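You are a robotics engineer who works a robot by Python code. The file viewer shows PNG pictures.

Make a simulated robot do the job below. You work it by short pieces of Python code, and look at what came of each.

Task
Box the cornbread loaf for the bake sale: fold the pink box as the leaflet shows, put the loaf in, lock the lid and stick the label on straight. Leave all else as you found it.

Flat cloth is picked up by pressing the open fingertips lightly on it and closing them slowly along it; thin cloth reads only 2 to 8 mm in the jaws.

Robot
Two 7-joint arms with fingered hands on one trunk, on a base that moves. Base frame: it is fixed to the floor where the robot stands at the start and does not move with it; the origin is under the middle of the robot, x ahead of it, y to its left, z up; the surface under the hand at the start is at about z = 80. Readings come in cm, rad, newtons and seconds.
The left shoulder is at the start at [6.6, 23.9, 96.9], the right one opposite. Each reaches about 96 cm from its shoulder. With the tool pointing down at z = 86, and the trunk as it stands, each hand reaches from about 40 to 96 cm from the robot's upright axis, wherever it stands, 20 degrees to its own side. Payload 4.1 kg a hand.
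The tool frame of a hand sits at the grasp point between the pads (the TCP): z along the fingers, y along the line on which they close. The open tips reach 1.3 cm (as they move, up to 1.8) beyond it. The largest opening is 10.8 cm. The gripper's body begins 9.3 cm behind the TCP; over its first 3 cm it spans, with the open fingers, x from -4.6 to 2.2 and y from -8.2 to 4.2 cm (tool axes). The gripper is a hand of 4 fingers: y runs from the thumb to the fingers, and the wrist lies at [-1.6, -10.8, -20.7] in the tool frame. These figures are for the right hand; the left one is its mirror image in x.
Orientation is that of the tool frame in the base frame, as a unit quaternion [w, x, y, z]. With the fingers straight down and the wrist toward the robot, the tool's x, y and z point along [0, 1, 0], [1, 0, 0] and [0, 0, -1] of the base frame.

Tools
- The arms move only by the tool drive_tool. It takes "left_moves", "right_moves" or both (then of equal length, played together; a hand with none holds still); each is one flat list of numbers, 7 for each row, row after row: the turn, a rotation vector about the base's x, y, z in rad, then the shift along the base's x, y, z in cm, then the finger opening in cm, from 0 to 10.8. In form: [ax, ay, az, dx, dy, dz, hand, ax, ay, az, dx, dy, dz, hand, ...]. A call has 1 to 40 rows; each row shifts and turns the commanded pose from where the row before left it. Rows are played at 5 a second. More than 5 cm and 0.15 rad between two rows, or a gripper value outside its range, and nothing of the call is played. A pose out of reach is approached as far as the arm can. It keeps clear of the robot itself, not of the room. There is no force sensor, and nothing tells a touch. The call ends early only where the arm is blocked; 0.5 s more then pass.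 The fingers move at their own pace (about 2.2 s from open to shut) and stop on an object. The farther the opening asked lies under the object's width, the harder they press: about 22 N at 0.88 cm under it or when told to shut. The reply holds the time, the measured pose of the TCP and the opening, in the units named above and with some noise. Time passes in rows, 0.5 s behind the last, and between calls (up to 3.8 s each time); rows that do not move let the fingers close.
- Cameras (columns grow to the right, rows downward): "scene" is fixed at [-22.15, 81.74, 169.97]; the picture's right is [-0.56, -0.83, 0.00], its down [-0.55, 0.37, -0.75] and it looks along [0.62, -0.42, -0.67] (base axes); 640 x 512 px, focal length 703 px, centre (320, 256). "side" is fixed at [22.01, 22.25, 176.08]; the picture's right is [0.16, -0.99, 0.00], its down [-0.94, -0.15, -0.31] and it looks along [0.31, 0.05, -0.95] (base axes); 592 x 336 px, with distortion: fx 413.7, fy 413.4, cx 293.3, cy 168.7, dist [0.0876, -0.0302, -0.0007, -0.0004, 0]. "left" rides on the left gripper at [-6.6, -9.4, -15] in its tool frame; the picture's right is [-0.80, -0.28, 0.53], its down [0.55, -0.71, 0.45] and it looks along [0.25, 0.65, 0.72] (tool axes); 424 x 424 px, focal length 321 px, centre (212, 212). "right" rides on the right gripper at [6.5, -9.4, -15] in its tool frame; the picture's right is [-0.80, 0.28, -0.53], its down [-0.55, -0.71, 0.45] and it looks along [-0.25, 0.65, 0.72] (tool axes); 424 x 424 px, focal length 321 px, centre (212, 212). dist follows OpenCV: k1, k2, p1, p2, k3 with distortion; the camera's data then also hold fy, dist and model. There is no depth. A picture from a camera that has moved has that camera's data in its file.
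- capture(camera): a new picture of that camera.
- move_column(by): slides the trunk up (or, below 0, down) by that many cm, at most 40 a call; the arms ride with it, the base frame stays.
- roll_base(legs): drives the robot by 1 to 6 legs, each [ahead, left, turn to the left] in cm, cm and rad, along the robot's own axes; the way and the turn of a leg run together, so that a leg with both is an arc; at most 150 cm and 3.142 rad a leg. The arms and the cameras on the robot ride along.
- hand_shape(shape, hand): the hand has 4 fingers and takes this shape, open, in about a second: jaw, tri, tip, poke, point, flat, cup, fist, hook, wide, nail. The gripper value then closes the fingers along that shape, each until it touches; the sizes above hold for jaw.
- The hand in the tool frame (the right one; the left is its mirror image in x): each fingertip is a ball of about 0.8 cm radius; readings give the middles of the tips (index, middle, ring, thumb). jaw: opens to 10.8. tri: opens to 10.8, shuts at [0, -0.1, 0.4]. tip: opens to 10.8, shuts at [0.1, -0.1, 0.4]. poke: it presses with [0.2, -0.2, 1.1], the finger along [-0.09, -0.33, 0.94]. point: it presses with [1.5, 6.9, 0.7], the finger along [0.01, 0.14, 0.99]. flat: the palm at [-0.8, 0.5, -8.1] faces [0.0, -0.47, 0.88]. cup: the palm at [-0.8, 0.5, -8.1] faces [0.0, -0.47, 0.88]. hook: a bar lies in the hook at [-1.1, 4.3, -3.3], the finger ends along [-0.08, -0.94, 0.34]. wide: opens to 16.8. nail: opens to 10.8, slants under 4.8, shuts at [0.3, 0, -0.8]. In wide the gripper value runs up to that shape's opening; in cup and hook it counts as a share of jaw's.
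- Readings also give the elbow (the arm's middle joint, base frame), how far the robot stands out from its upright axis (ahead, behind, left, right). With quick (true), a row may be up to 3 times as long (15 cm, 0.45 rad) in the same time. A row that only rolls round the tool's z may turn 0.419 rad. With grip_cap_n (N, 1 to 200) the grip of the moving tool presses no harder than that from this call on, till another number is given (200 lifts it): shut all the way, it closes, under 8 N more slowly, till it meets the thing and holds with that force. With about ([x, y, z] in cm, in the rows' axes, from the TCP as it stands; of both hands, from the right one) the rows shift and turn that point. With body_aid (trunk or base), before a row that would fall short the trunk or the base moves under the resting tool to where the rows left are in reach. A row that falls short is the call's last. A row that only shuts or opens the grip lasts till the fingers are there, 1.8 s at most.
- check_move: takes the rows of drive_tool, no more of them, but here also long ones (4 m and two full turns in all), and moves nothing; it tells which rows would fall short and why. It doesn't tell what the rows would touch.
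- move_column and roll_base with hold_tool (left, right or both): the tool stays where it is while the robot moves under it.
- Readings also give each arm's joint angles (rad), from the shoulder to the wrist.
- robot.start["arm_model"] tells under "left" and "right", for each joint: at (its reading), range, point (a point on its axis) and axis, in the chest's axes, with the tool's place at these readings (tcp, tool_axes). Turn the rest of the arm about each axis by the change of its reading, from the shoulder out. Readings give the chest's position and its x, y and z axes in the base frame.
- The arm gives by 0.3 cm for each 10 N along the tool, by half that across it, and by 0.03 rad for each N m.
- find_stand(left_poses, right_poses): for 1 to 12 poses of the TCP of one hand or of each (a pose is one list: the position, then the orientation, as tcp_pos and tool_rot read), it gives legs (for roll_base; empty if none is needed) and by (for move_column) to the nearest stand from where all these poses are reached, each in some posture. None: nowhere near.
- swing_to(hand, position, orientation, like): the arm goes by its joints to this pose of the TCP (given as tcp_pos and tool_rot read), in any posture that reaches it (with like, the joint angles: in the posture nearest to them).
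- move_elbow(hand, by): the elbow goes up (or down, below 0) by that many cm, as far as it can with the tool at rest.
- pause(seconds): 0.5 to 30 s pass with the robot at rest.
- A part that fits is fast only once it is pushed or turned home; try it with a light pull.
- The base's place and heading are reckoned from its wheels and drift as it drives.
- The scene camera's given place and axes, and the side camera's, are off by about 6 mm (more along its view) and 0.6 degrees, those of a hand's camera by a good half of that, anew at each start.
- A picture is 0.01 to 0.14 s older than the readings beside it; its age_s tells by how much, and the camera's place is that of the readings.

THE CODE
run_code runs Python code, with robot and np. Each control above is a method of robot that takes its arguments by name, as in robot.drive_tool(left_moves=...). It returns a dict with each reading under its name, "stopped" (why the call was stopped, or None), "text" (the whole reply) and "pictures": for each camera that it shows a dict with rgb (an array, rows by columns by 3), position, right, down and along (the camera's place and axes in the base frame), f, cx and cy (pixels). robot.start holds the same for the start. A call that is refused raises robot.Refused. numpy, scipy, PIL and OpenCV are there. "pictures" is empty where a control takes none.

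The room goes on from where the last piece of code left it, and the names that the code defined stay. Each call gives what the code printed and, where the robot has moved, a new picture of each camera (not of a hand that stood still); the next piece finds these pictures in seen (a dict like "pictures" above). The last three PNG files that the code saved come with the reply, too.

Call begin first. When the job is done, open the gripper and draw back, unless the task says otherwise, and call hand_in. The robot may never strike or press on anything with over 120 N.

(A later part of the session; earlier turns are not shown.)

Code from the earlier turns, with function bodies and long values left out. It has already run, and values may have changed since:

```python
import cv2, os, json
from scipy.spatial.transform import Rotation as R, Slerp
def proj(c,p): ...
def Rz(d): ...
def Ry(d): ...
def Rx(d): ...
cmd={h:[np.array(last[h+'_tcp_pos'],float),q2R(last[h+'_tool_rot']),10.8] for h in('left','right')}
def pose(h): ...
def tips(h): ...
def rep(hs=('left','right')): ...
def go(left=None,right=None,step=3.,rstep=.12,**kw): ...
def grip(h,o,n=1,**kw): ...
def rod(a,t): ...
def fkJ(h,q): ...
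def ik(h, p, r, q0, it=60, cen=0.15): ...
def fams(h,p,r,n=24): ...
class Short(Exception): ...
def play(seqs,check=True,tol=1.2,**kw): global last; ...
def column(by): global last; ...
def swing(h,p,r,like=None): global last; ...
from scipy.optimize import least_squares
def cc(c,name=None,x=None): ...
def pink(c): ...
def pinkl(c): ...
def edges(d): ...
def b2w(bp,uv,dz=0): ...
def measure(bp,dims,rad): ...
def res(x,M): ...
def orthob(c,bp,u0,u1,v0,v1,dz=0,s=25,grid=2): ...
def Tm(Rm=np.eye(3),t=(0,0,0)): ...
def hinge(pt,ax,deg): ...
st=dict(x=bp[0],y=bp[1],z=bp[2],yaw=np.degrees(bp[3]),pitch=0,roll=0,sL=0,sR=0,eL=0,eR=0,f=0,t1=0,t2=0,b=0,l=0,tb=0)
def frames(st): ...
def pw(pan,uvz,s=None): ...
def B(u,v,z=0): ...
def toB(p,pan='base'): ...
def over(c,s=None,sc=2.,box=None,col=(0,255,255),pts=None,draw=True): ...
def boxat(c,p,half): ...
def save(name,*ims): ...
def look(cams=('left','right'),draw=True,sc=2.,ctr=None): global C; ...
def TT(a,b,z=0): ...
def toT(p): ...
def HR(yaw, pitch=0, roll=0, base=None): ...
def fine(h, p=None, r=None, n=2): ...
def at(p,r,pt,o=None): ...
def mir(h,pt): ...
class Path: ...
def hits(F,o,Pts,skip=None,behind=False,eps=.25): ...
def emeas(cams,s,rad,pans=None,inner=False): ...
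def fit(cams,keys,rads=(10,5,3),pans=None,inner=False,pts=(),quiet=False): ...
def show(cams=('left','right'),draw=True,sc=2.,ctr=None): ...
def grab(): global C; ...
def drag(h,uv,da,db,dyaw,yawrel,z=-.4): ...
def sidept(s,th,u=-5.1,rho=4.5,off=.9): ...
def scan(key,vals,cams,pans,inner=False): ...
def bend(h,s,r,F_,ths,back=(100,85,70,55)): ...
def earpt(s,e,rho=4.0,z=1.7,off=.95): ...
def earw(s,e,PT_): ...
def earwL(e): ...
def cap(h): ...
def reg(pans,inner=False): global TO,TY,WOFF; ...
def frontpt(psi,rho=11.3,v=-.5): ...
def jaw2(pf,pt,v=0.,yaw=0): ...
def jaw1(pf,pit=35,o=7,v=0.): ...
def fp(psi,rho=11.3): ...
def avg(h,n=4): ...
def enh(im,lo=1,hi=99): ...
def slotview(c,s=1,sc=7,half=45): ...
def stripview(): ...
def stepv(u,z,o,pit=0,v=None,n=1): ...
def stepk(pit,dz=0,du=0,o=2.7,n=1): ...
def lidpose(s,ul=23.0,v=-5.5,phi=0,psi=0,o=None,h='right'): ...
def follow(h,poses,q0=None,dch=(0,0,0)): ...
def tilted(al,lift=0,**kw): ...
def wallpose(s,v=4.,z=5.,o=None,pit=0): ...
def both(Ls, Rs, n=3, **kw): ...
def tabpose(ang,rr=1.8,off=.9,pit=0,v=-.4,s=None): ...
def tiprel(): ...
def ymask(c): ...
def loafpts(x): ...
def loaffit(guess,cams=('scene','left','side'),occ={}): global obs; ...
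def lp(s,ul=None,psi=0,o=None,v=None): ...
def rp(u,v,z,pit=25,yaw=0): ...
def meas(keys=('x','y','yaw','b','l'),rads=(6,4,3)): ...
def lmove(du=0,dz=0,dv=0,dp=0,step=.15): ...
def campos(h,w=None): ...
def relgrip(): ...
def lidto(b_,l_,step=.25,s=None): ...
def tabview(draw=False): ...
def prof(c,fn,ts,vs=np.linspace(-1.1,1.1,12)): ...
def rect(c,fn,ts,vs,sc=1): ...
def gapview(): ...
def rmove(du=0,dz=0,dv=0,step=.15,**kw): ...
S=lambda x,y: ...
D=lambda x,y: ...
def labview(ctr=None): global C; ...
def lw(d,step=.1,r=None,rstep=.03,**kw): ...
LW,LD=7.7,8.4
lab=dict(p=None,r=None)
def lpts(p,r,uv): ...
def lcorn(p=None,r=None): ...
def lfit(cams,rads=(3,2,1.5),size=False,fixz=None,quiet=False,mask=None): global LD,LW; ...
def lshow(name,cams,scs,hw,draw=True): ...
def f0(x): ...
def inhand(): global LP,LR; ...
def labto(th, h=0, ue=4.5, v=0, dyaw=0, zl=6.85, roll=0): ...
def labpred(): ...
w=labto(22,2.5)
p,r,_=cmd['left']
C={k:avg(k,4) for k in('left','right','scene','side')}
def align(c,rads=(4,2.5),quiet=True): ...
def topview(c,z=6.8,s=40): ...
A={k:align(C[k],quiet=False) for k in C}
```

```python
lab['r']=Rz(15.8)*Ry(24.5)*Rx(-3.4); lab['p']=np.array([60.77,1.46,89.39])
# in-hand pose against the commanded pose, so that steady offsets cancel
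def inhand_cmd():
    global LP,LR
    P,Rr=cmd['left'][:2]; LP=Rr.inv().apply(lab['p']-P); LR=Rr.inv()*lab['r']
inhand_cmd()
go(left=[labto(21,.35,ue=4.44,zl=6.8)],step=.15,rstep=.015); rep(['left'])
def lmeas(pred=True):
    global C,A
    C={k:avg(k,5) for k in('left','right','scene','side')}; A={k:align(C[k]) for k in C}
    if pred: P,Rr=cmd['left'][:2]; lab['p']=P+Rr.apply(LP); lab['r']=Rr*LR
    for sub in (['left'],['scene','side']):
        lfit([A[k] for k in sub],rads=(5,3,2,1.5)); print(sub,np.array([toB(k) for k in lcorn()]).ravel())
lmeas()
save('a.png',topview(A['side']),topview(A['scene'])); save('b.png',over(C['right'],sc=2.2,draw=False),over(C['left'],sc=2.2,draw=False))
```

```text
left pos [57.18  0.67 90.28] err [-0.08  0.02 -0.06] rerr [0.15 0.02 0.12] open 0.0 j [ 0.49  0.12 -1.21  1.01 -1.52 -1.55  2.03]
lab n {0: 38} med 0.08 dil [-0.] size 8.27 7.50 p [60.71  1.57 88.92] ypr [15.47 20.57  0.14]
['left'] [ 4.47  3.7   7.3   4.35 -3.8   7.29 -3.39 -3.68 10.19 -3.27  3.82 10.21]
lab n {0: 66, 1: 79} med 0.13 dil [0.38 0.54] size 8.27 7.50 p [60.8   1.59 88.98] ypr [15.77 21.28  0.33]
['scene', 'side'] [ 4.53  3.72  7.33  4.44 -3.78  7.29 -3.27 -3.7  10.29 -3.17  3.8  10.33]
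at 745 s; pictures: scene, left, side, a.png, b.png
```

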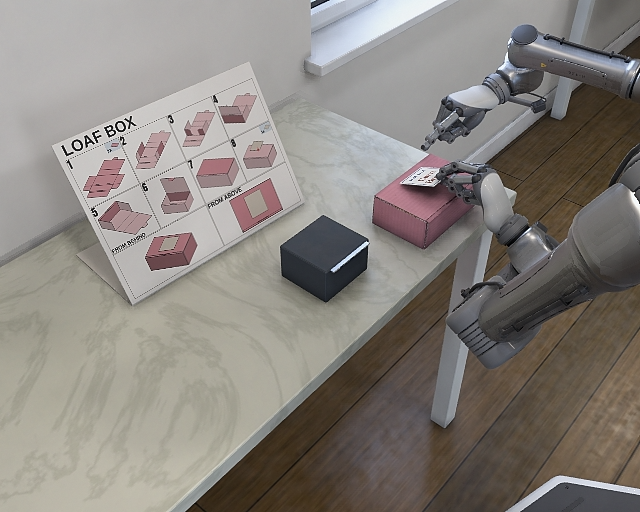

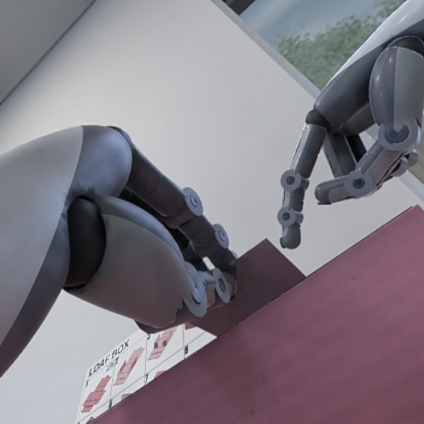

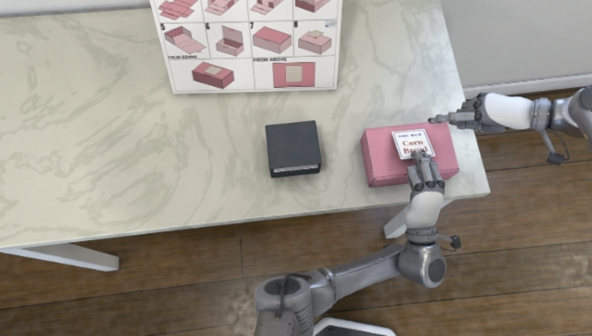

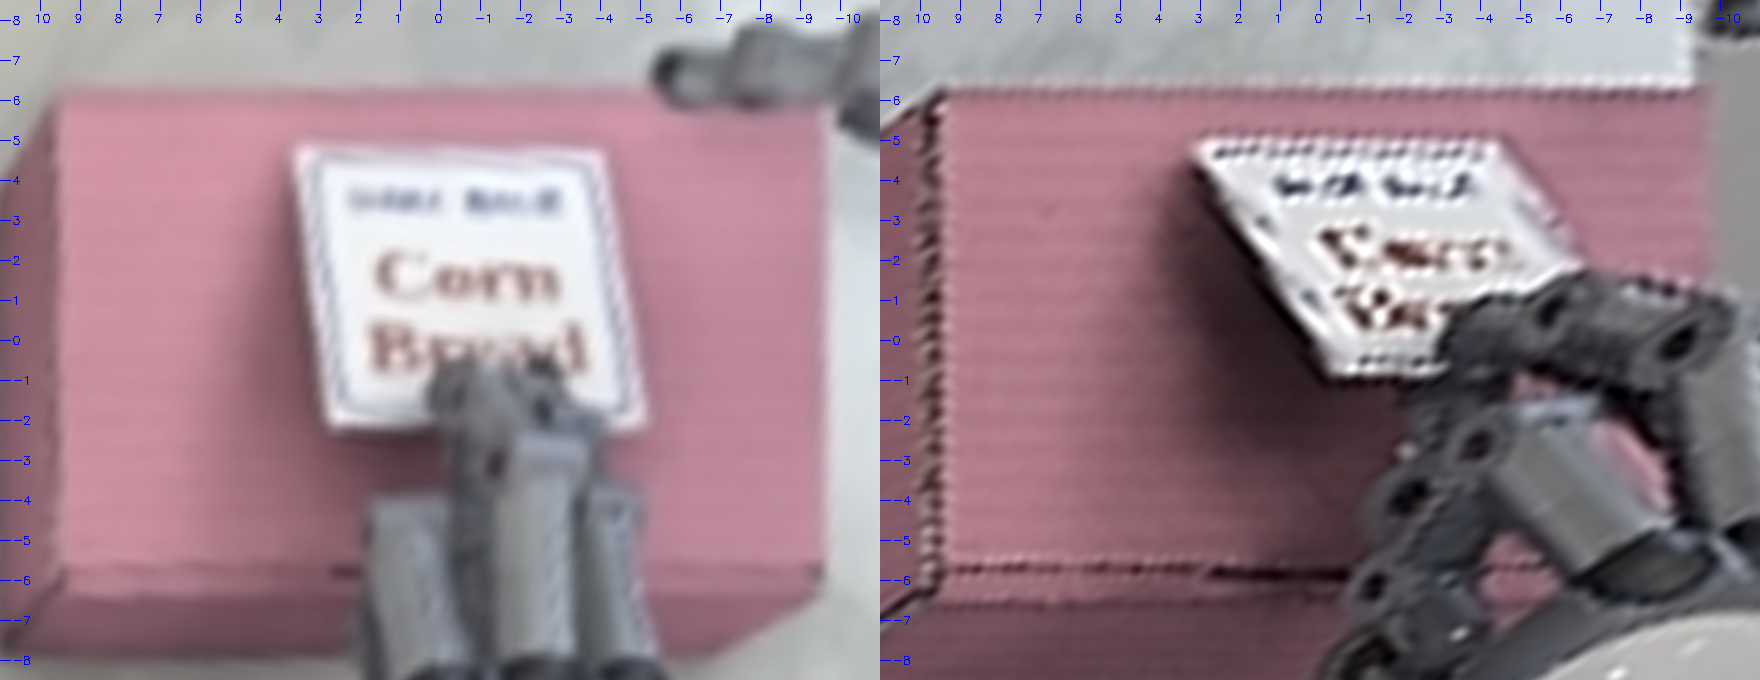

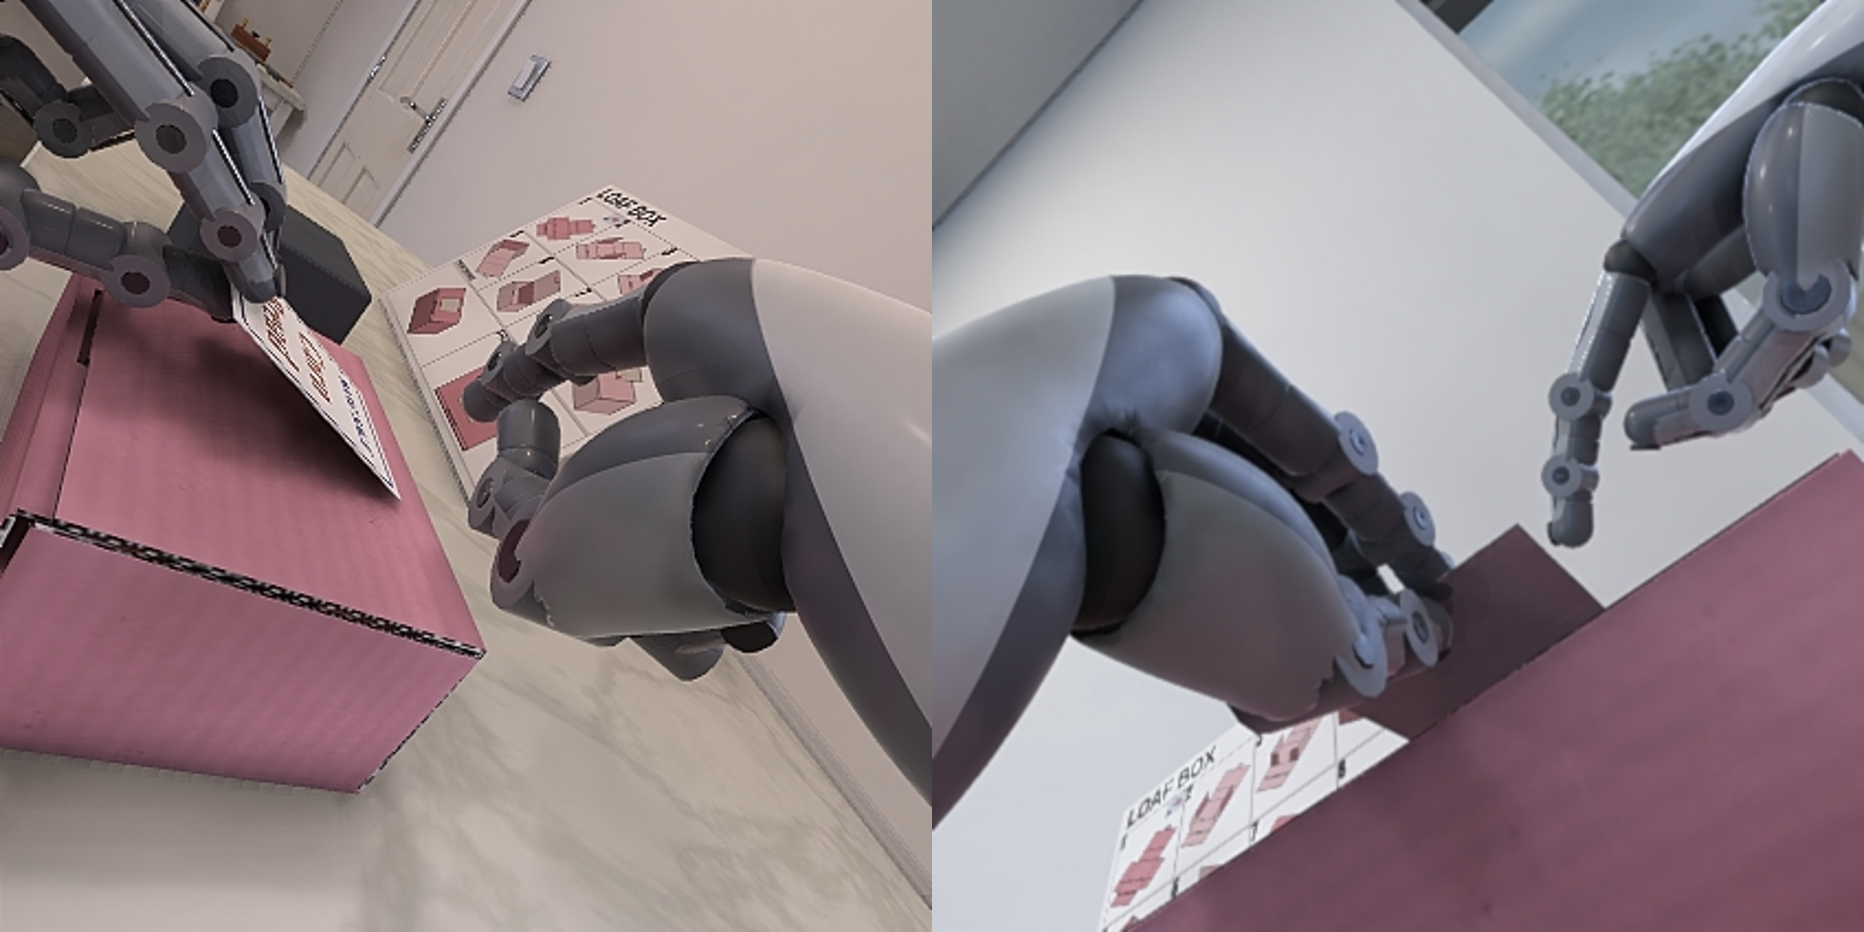

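```python
lab['r']=Rz(15.68)*Ry(21)*Rx(.25); lab['p']=np.array([60.76,1.58,88.95]); inhand_cmd()
go(left=[labto(21,.25,ue=4.44,zl=6.8)],step=.1,rstep=.01); go(left=[labto(21,-.08,ue=4.44,zl=6.8)],step=.06,rstep=.01); rep(['left'])
print(np.array([toB(t) for t in tips('left')]))
lmeas()
save('a.png',topview(A['side']),topview(A['scene'])); save('b.png',over(C['right'],sc=2.2,draw=False),over(C['left'],sc=2.2,draw=False))
```

```text
left pos [57.11  0.71 89.65] err [-0.15  0.11 -0.11] rerr [ 0.27 -0.06  0.28] open 0.0 j [ 0.49  0.1  -1.21  0.98 -1.53 -1.56  2.05]
[[ -2.56  -0.7    9.9 ]
 [ -2.61   1.1   10.01]
 [-10.27   2.74  10.6 ]
 [ -2.99   0.13   8.73]]
lab n {0: 31} med 0.11 dil [0.] size 8.27 7.50 p [60.07  1.38 88.66] ypr [17.96 11.48  0.66]
['left'] [ 3.83  3.87  7.71  4.02 -3.62  7.63 -4.08 -3.85  9.27 -4.27  3.65  9.36]
lab n {0: 31, 1: 67} med 0.15 dil [0.66 1.02] size 8.27 7.50 p [59.33  1.47 89.78] ypr [ 8.99 33.96  1.4 ]
['scene', 'side'] [ 3.11  3.58  7.37  2.05 -3.84  7.22 -4.75 -2.96 11.84 -3.69  4.46 11.99]
at 748 s; pictures: scene, left, side, a.png, b.png
```

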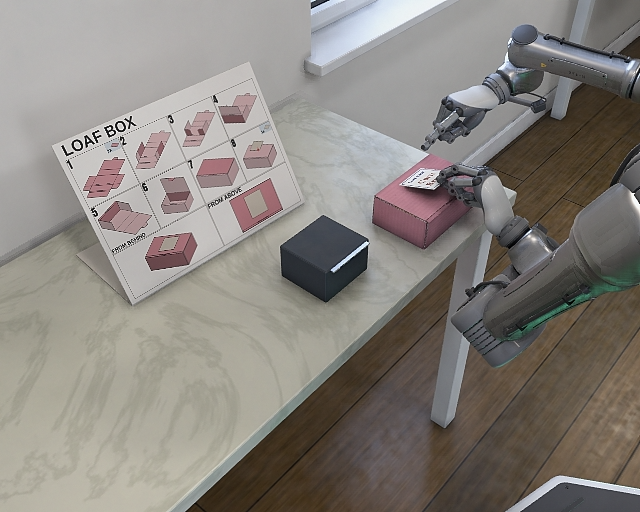

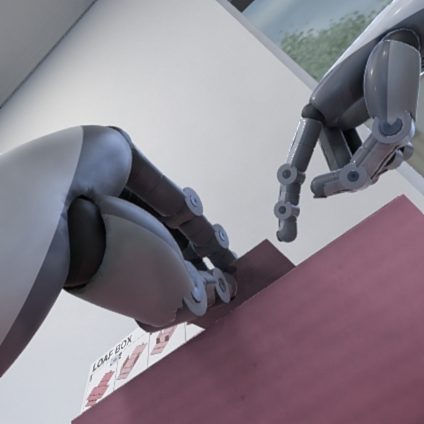

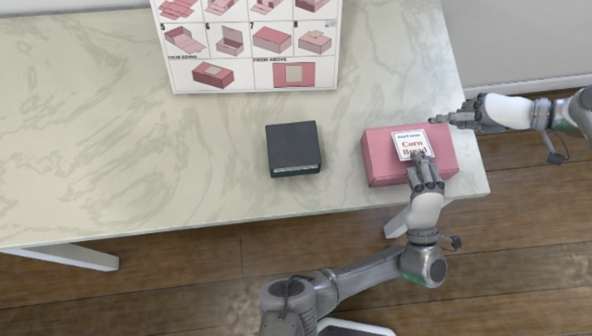

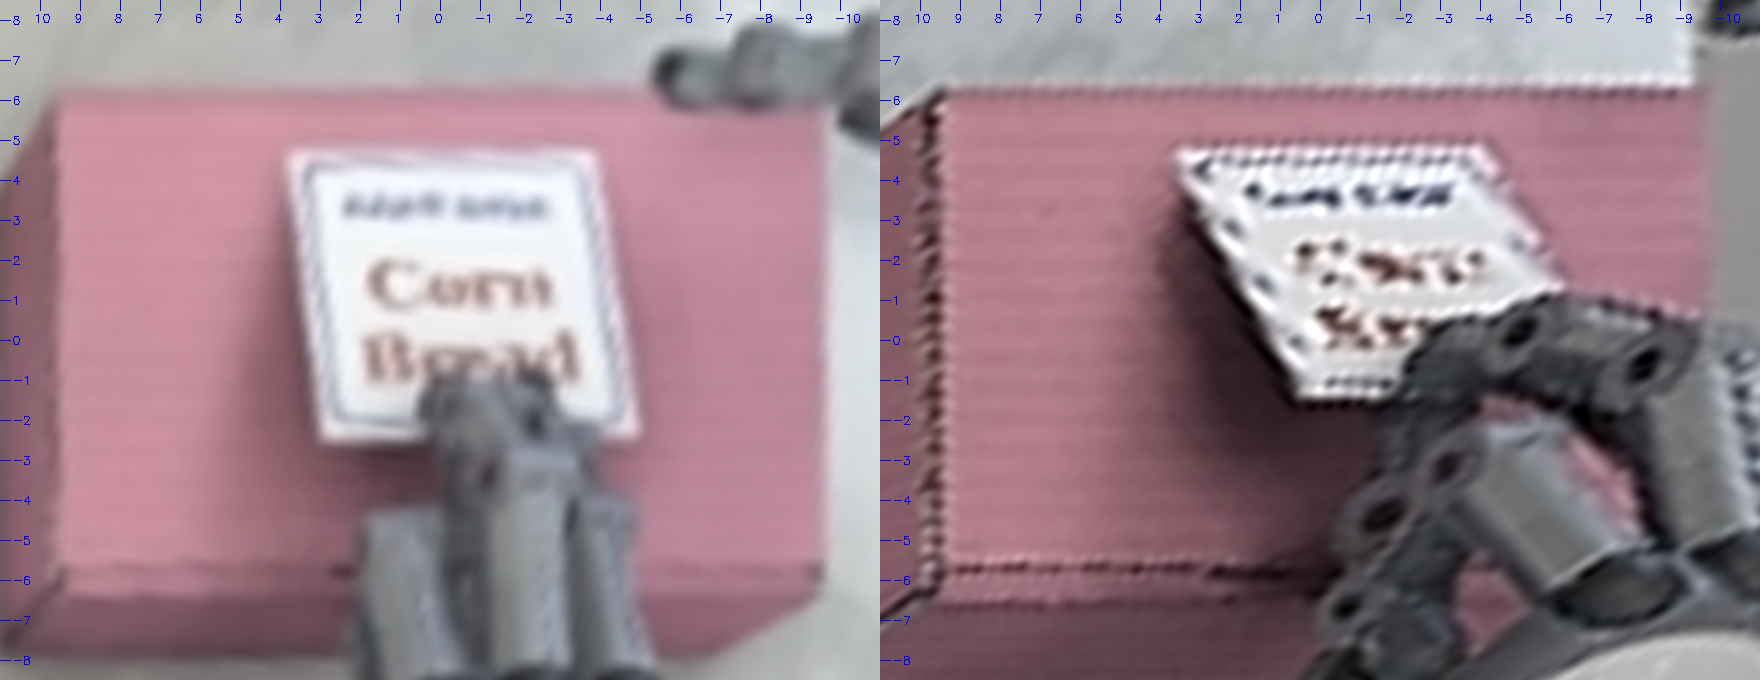

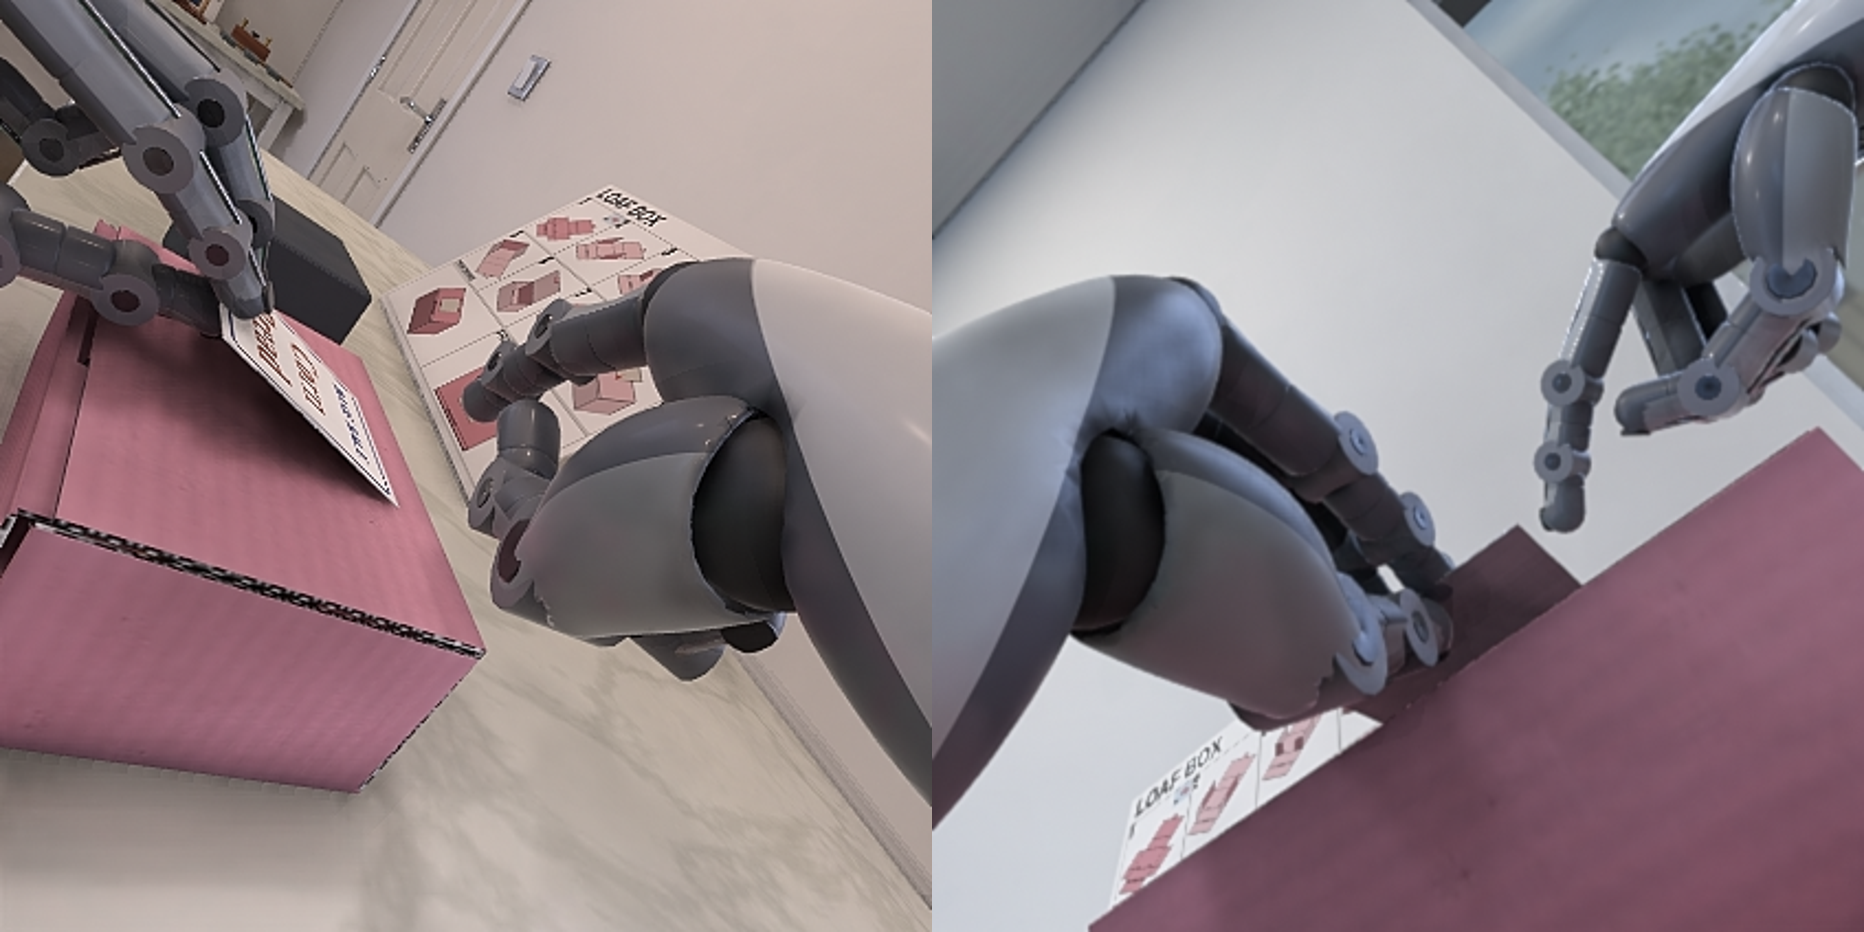

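```python
def lmeas(p=None,r=None,sub=('scene','side'),rads=(3,2,1.5),fixz=None,new=True):
    global C,A
    if new: C={k:avg(k,5) for k in('left','right','scene','side')}; A={k:align(C[k]) for k in C}
    if p is not None: lab['p']=p; lab['r']=r
    lfit([A[k] for k in sub],rads=rads,fixz=fixz); print(sub,np.array([toB(k) for k in lcorn()]).ravel())
P,Rr=cmd['left'][:2]
lmeas(P+Rr.apply(LP),Rr*LR,new=False); lab0=dict(lab)
go(right=[rp(4.0,0.2,10,30,68)],step=.8); go(right=[rp(3.95,0.2,8.4,30,68)],step=.4); rep(['right']); print(np.array([toB(t) for t in tips('right')]))
lmeas()
save('a.png',topview(A['side']),topview(A['scene'])); save('b.png',over(C['right'],sc=2.2,draw=False),over(C['left'],sc=2.2,draw=False))
```

```text
lab n {0: 65, 1: 75} med 0.11 dil [0.52 0.58] size 8.27 7.50 p [60.81  1.6  88.48] ypr [16.73 18.95  0.45]
('scene', 'side') [ 4.54  3.78  6.99  4.57 -3.72  6.94 -3.26 -3.77  9.62 -3.28  3.73  9.68]
right pos [64.94 -3.38 84.97] err [ 0.15 -0.09 -0.04] rerr [ 0.04 -0.16  0.02] open 10.37 j [ 0.8   0.35 -0.53  0.96  1.81 -1.1  -1.39]
[[  3.95   0.05   8.19]
 [  2.79  -9.8    9.75]
 [  4.02 -10.9   10.19]
 [  2.74  -4.24   9.12]]
lab n {0: 63, 1: 60} med 0.23 dil [-0.19  0.27] size 8.27 7.50 p [60.56  1.49 88.52] ypr [15.28 21.53 -2.02]
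('scene', 'side') [ 4.24  3.65  6.71  4.2  -3.85  6.96 -3.49 -3.7  10.   -3.45  3.79  9.75]
at 751 s; pictures: scene, right, side, a.png, b.png
```

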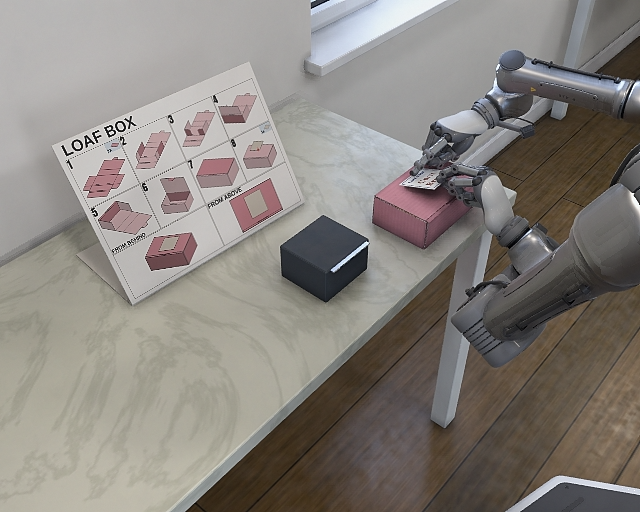

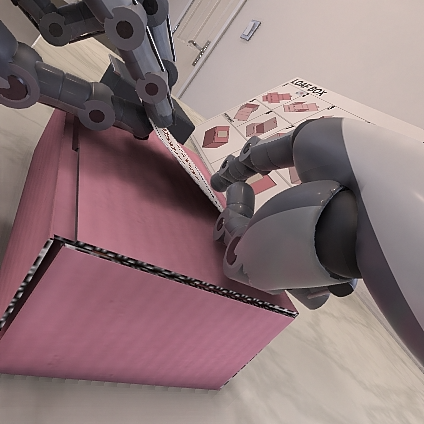

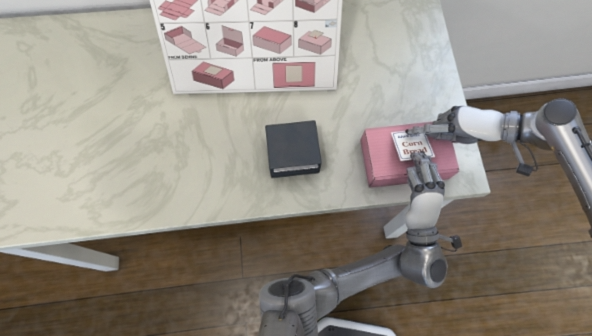

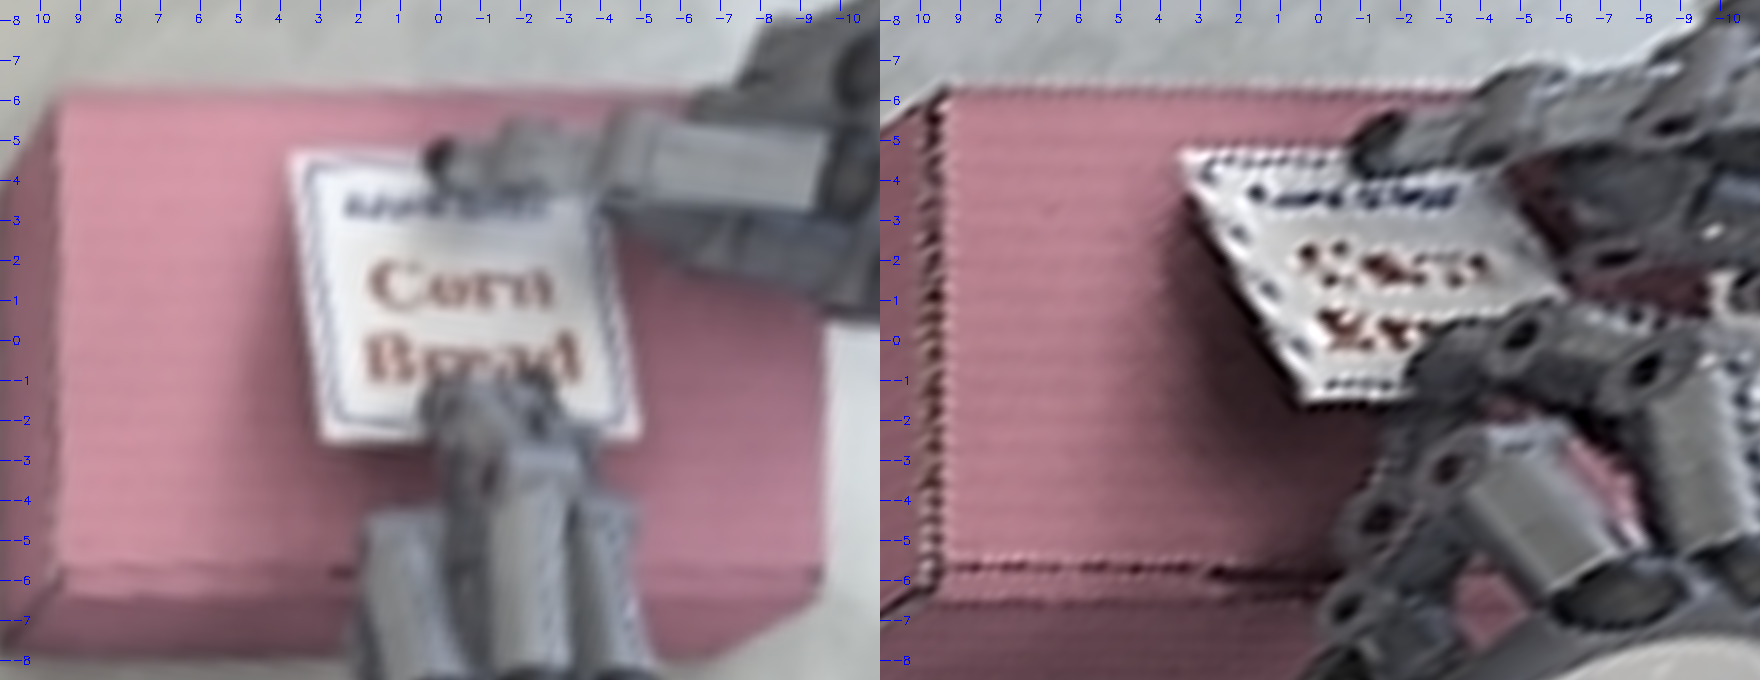

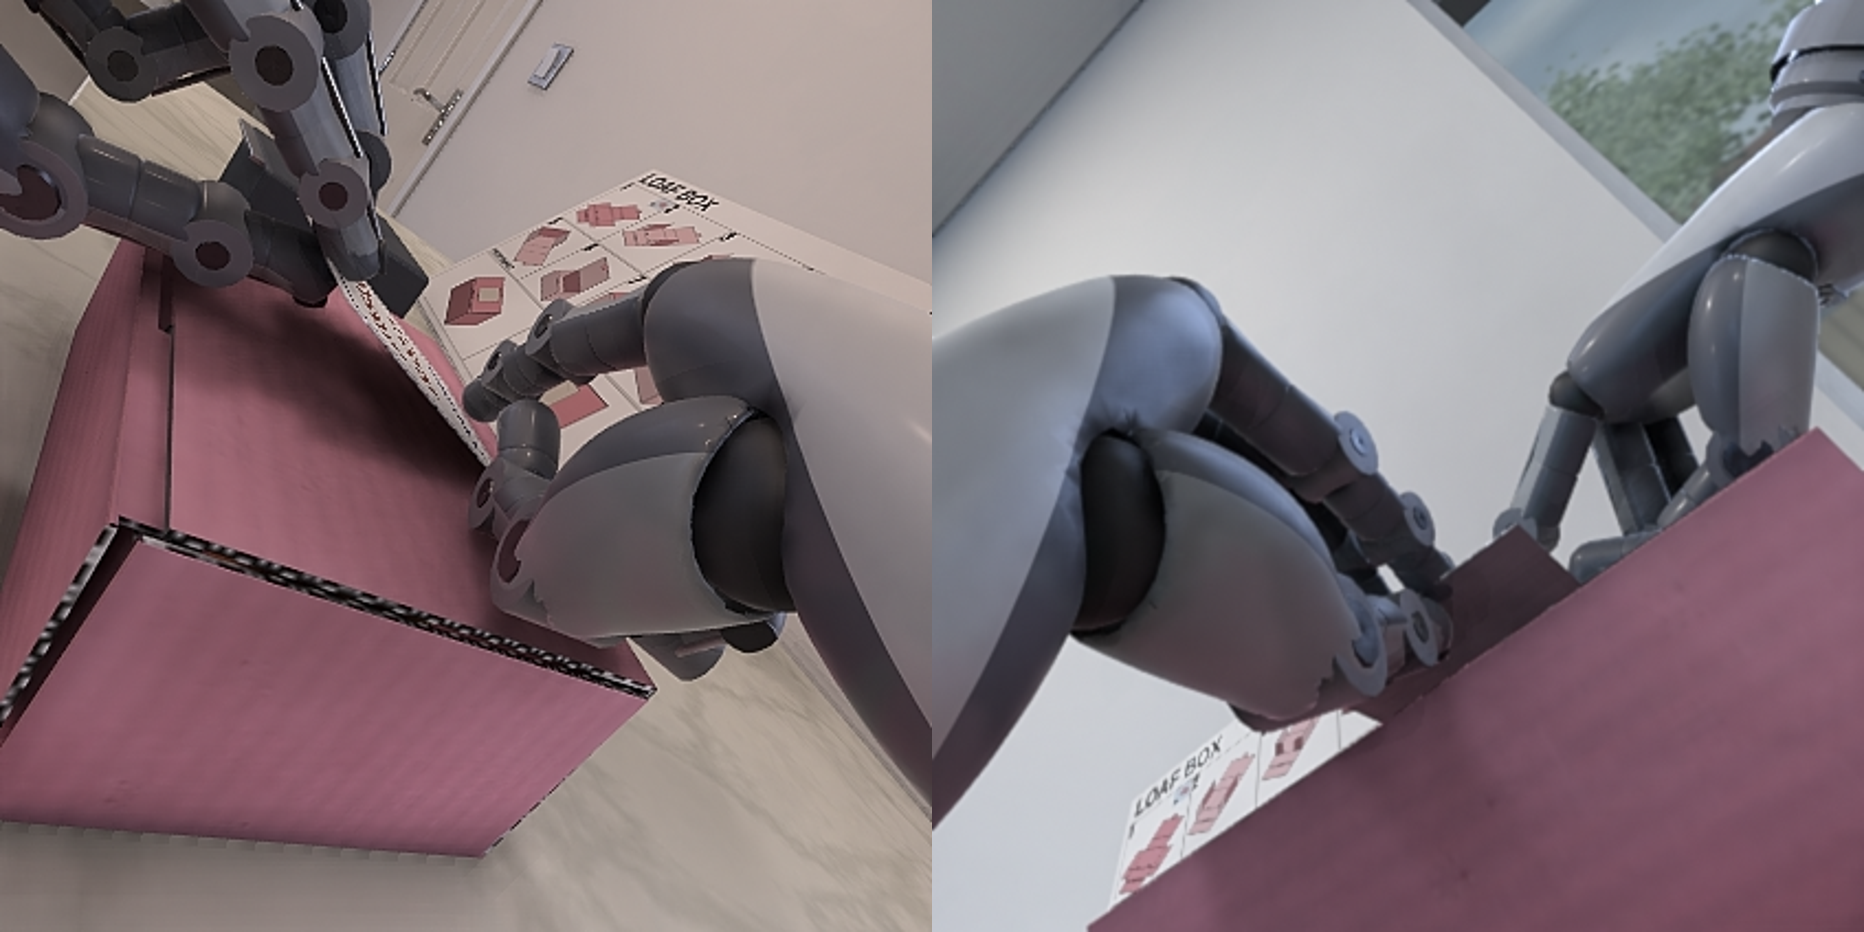

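```python
rmove(dz=-.55,du=-.08,step=.08); rep(); print(np.array([toB(t) for t in tips('right')]))
lmeas(lab0['p'],lab0['r'],rads=(2,1.5))
save('a.png',topview(A['side']),topview(A['scene'])); save('b.png',over(C['right'],sc=2.2,draw=False),over(C['left'],sc=2.2,draw=False))
```

```text
left pos [57.1   0.67 89.66] err [-0.16  0.07 -0.1 ] rerr [0.24 0.06 0.17] open 0.0 j [ 0.49  0.1  -1.21  0.97 -1.53 -1.56  2.05]
right pos [64.99 -3.45 84.72] err [ 0.28 -0.14  0.26] rerr [ 0.16 -0.05  0.05] open 0.0 j [ 0.81  0.35 -0.52  0.94  1.82 -1.11 -1.41]
[[  3.98  -0.04   7.95]
 [  2.83  -9.89   9.49]
 [  4.05 -10.99   9.92]
 [  2.76  -4.23   8.86]]
lab n {0: 54, 1: 57} med 0.11 dil [-0.31 -0.5 ] size 8.27 7.50 p [60.41  1.66 88.6 ] ypr [15.95 19.73 -0.05]
('scene', 'side') [ 4.2   3.9   7.03  4.14 -3.6   7.04 -3.64 -3.54  9.83 -3.59  3.96  9.82]
at 753 s; pictures: scene, right, side, a.png, b.png
```

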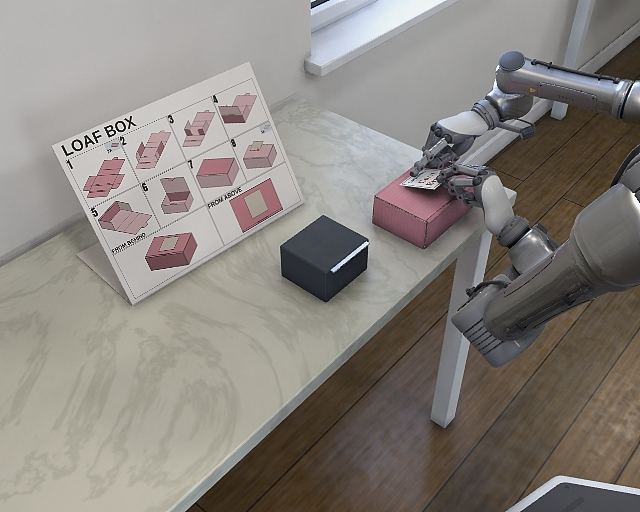

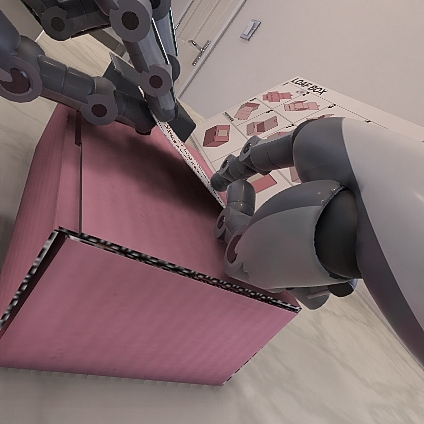

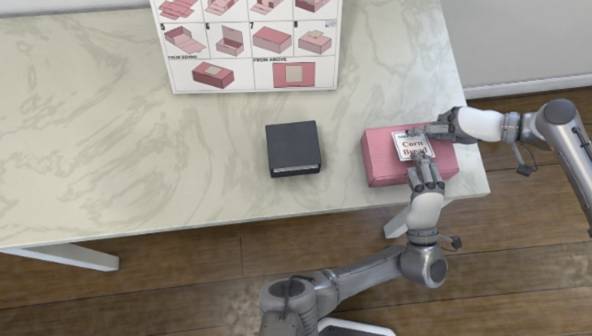

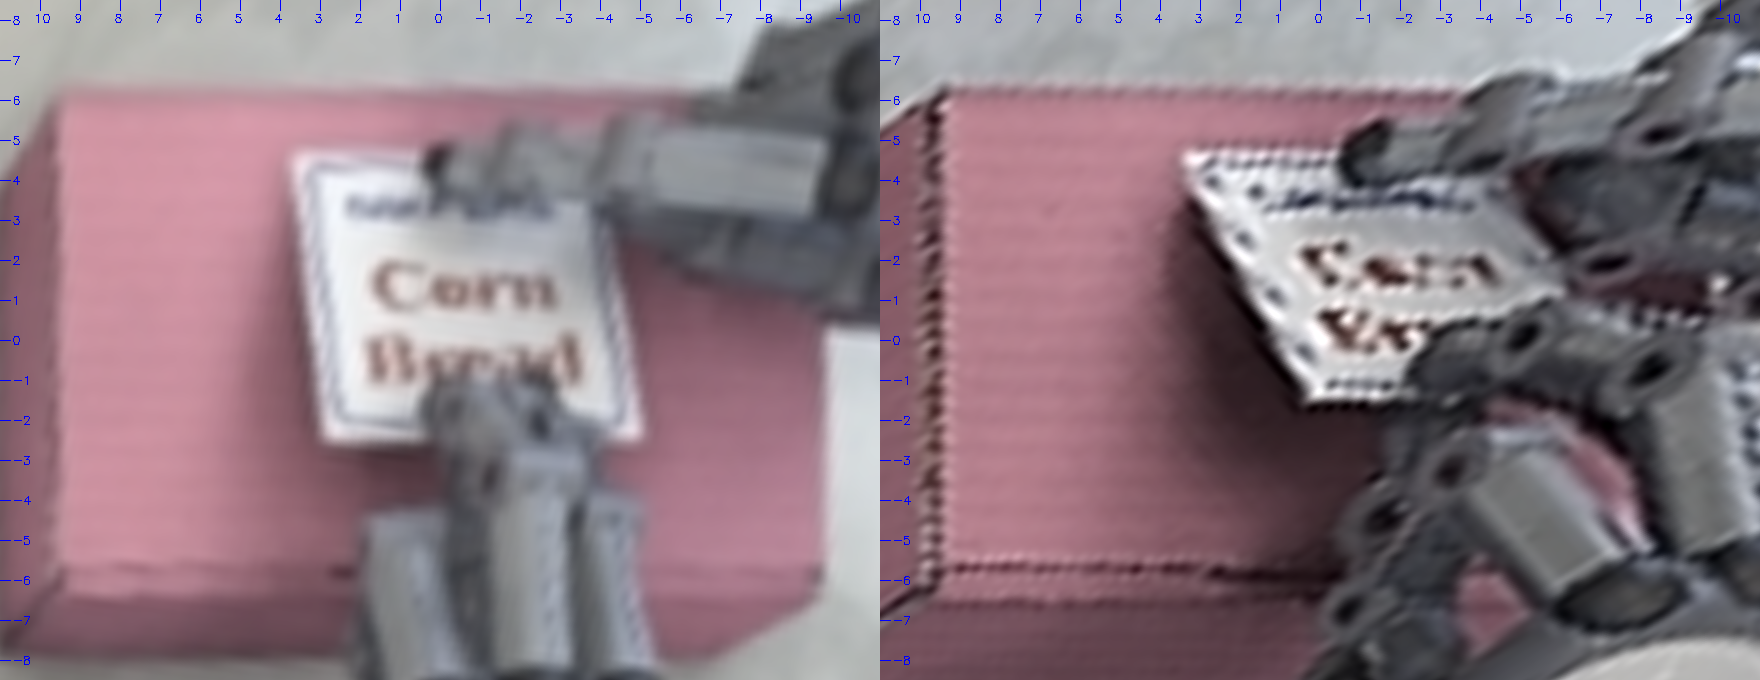

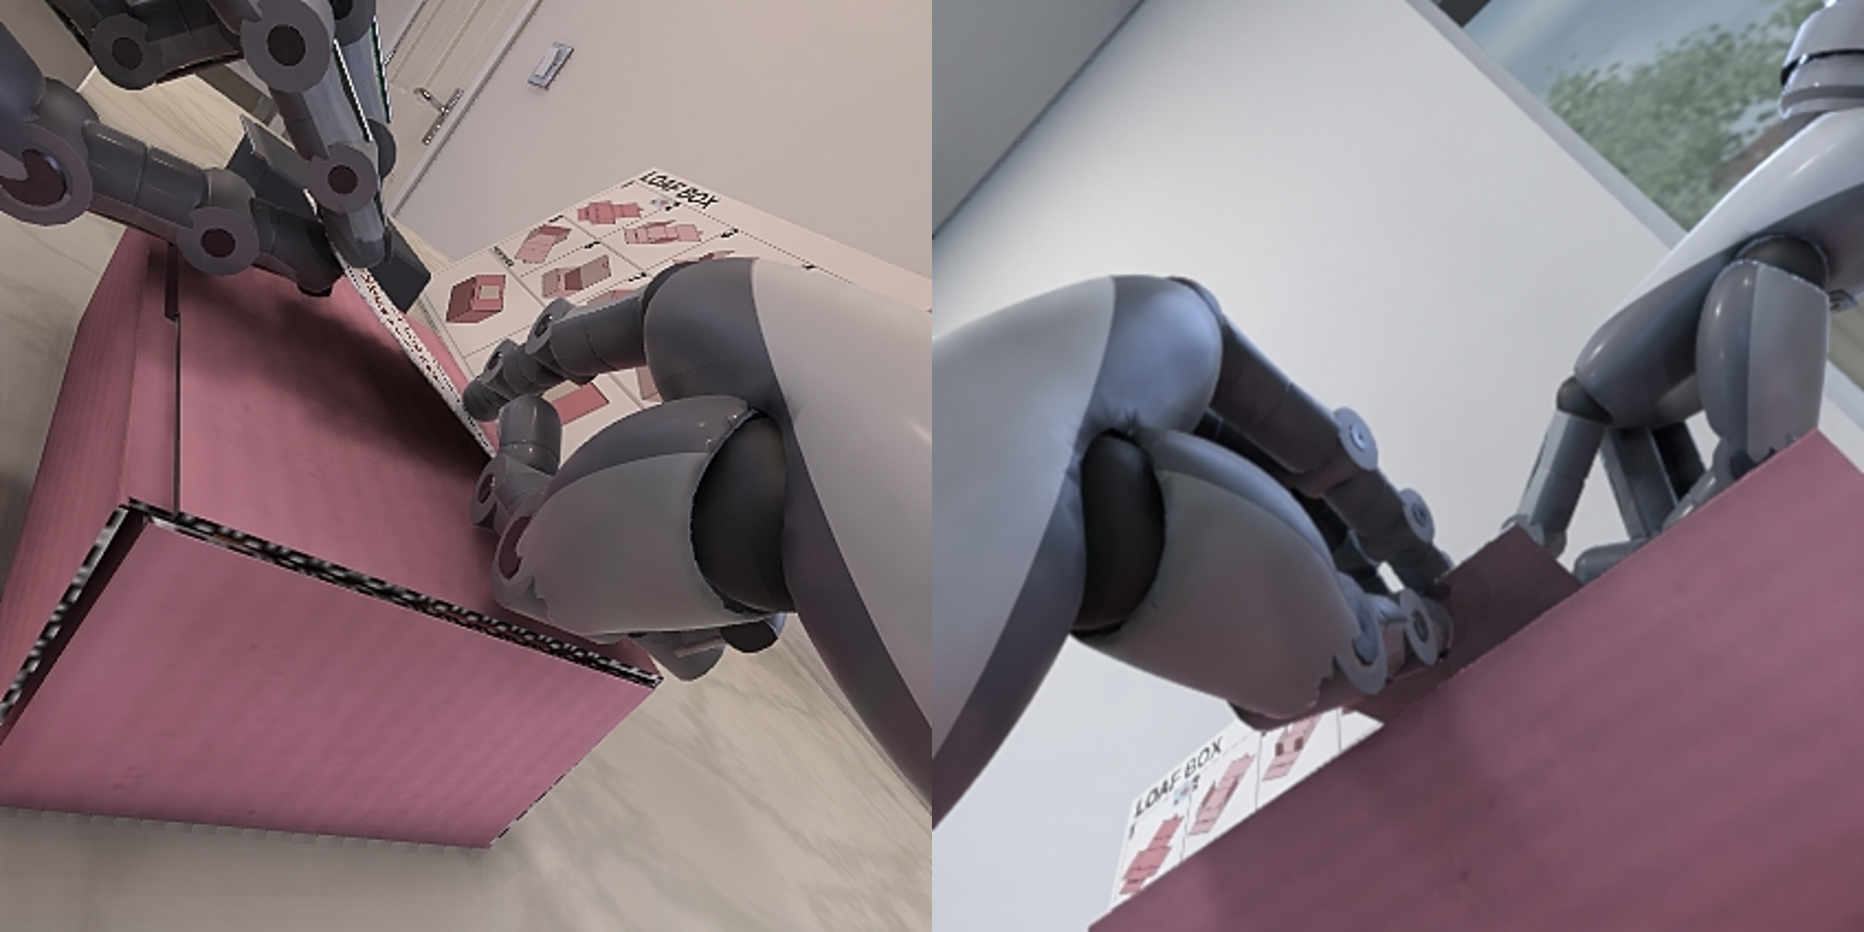

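```python
grip('left',.8,n=3); rep(); print(np.array([toB(t) for t in tips('left')])); print(toB(tips('right')[0]))
C={k:avg(k,5) for k in('left','right','scene','side')}
AC=dict(A)
def fixA(k): c=dict(AC[k]); c['rgb']=C[k]['rgb']; return c
def tv(): save('a.png',topview(fixA('side')),topview(fixA('scene'))); save('b.png',over(C['right'],sc=2.2,draw=False),over(C['left'],sc=2.2,draw=False))
tv()
```

```text
left pos [57.09  0.7  89.67] err [-0.17  0.1  -0.09] rerr [0.24 0.06 0.17] open 0.53 j [ 0.49  0.1  -1.21  0.97 -1.53 -1.56  2.05]
right pos [64.96 -3.32 84.86] err [ 0.25 -0.01  0.4 ] rerr [-0.07 -0.12 -0.1 ] open 0.0 j [ 0.81  0.35 -0.53  0.94  1.82 -1.1  -1.4 ]
[[-2.48 -0.84 10.49]
 [-2.5   1.07 10.66]
 [-9.27  2.87 10.07]
 [-3.03  0.23  8.21]]
[4.   0.1  8.07]
at 754 s; pictures: scene, left, side, a.png, b.png
```

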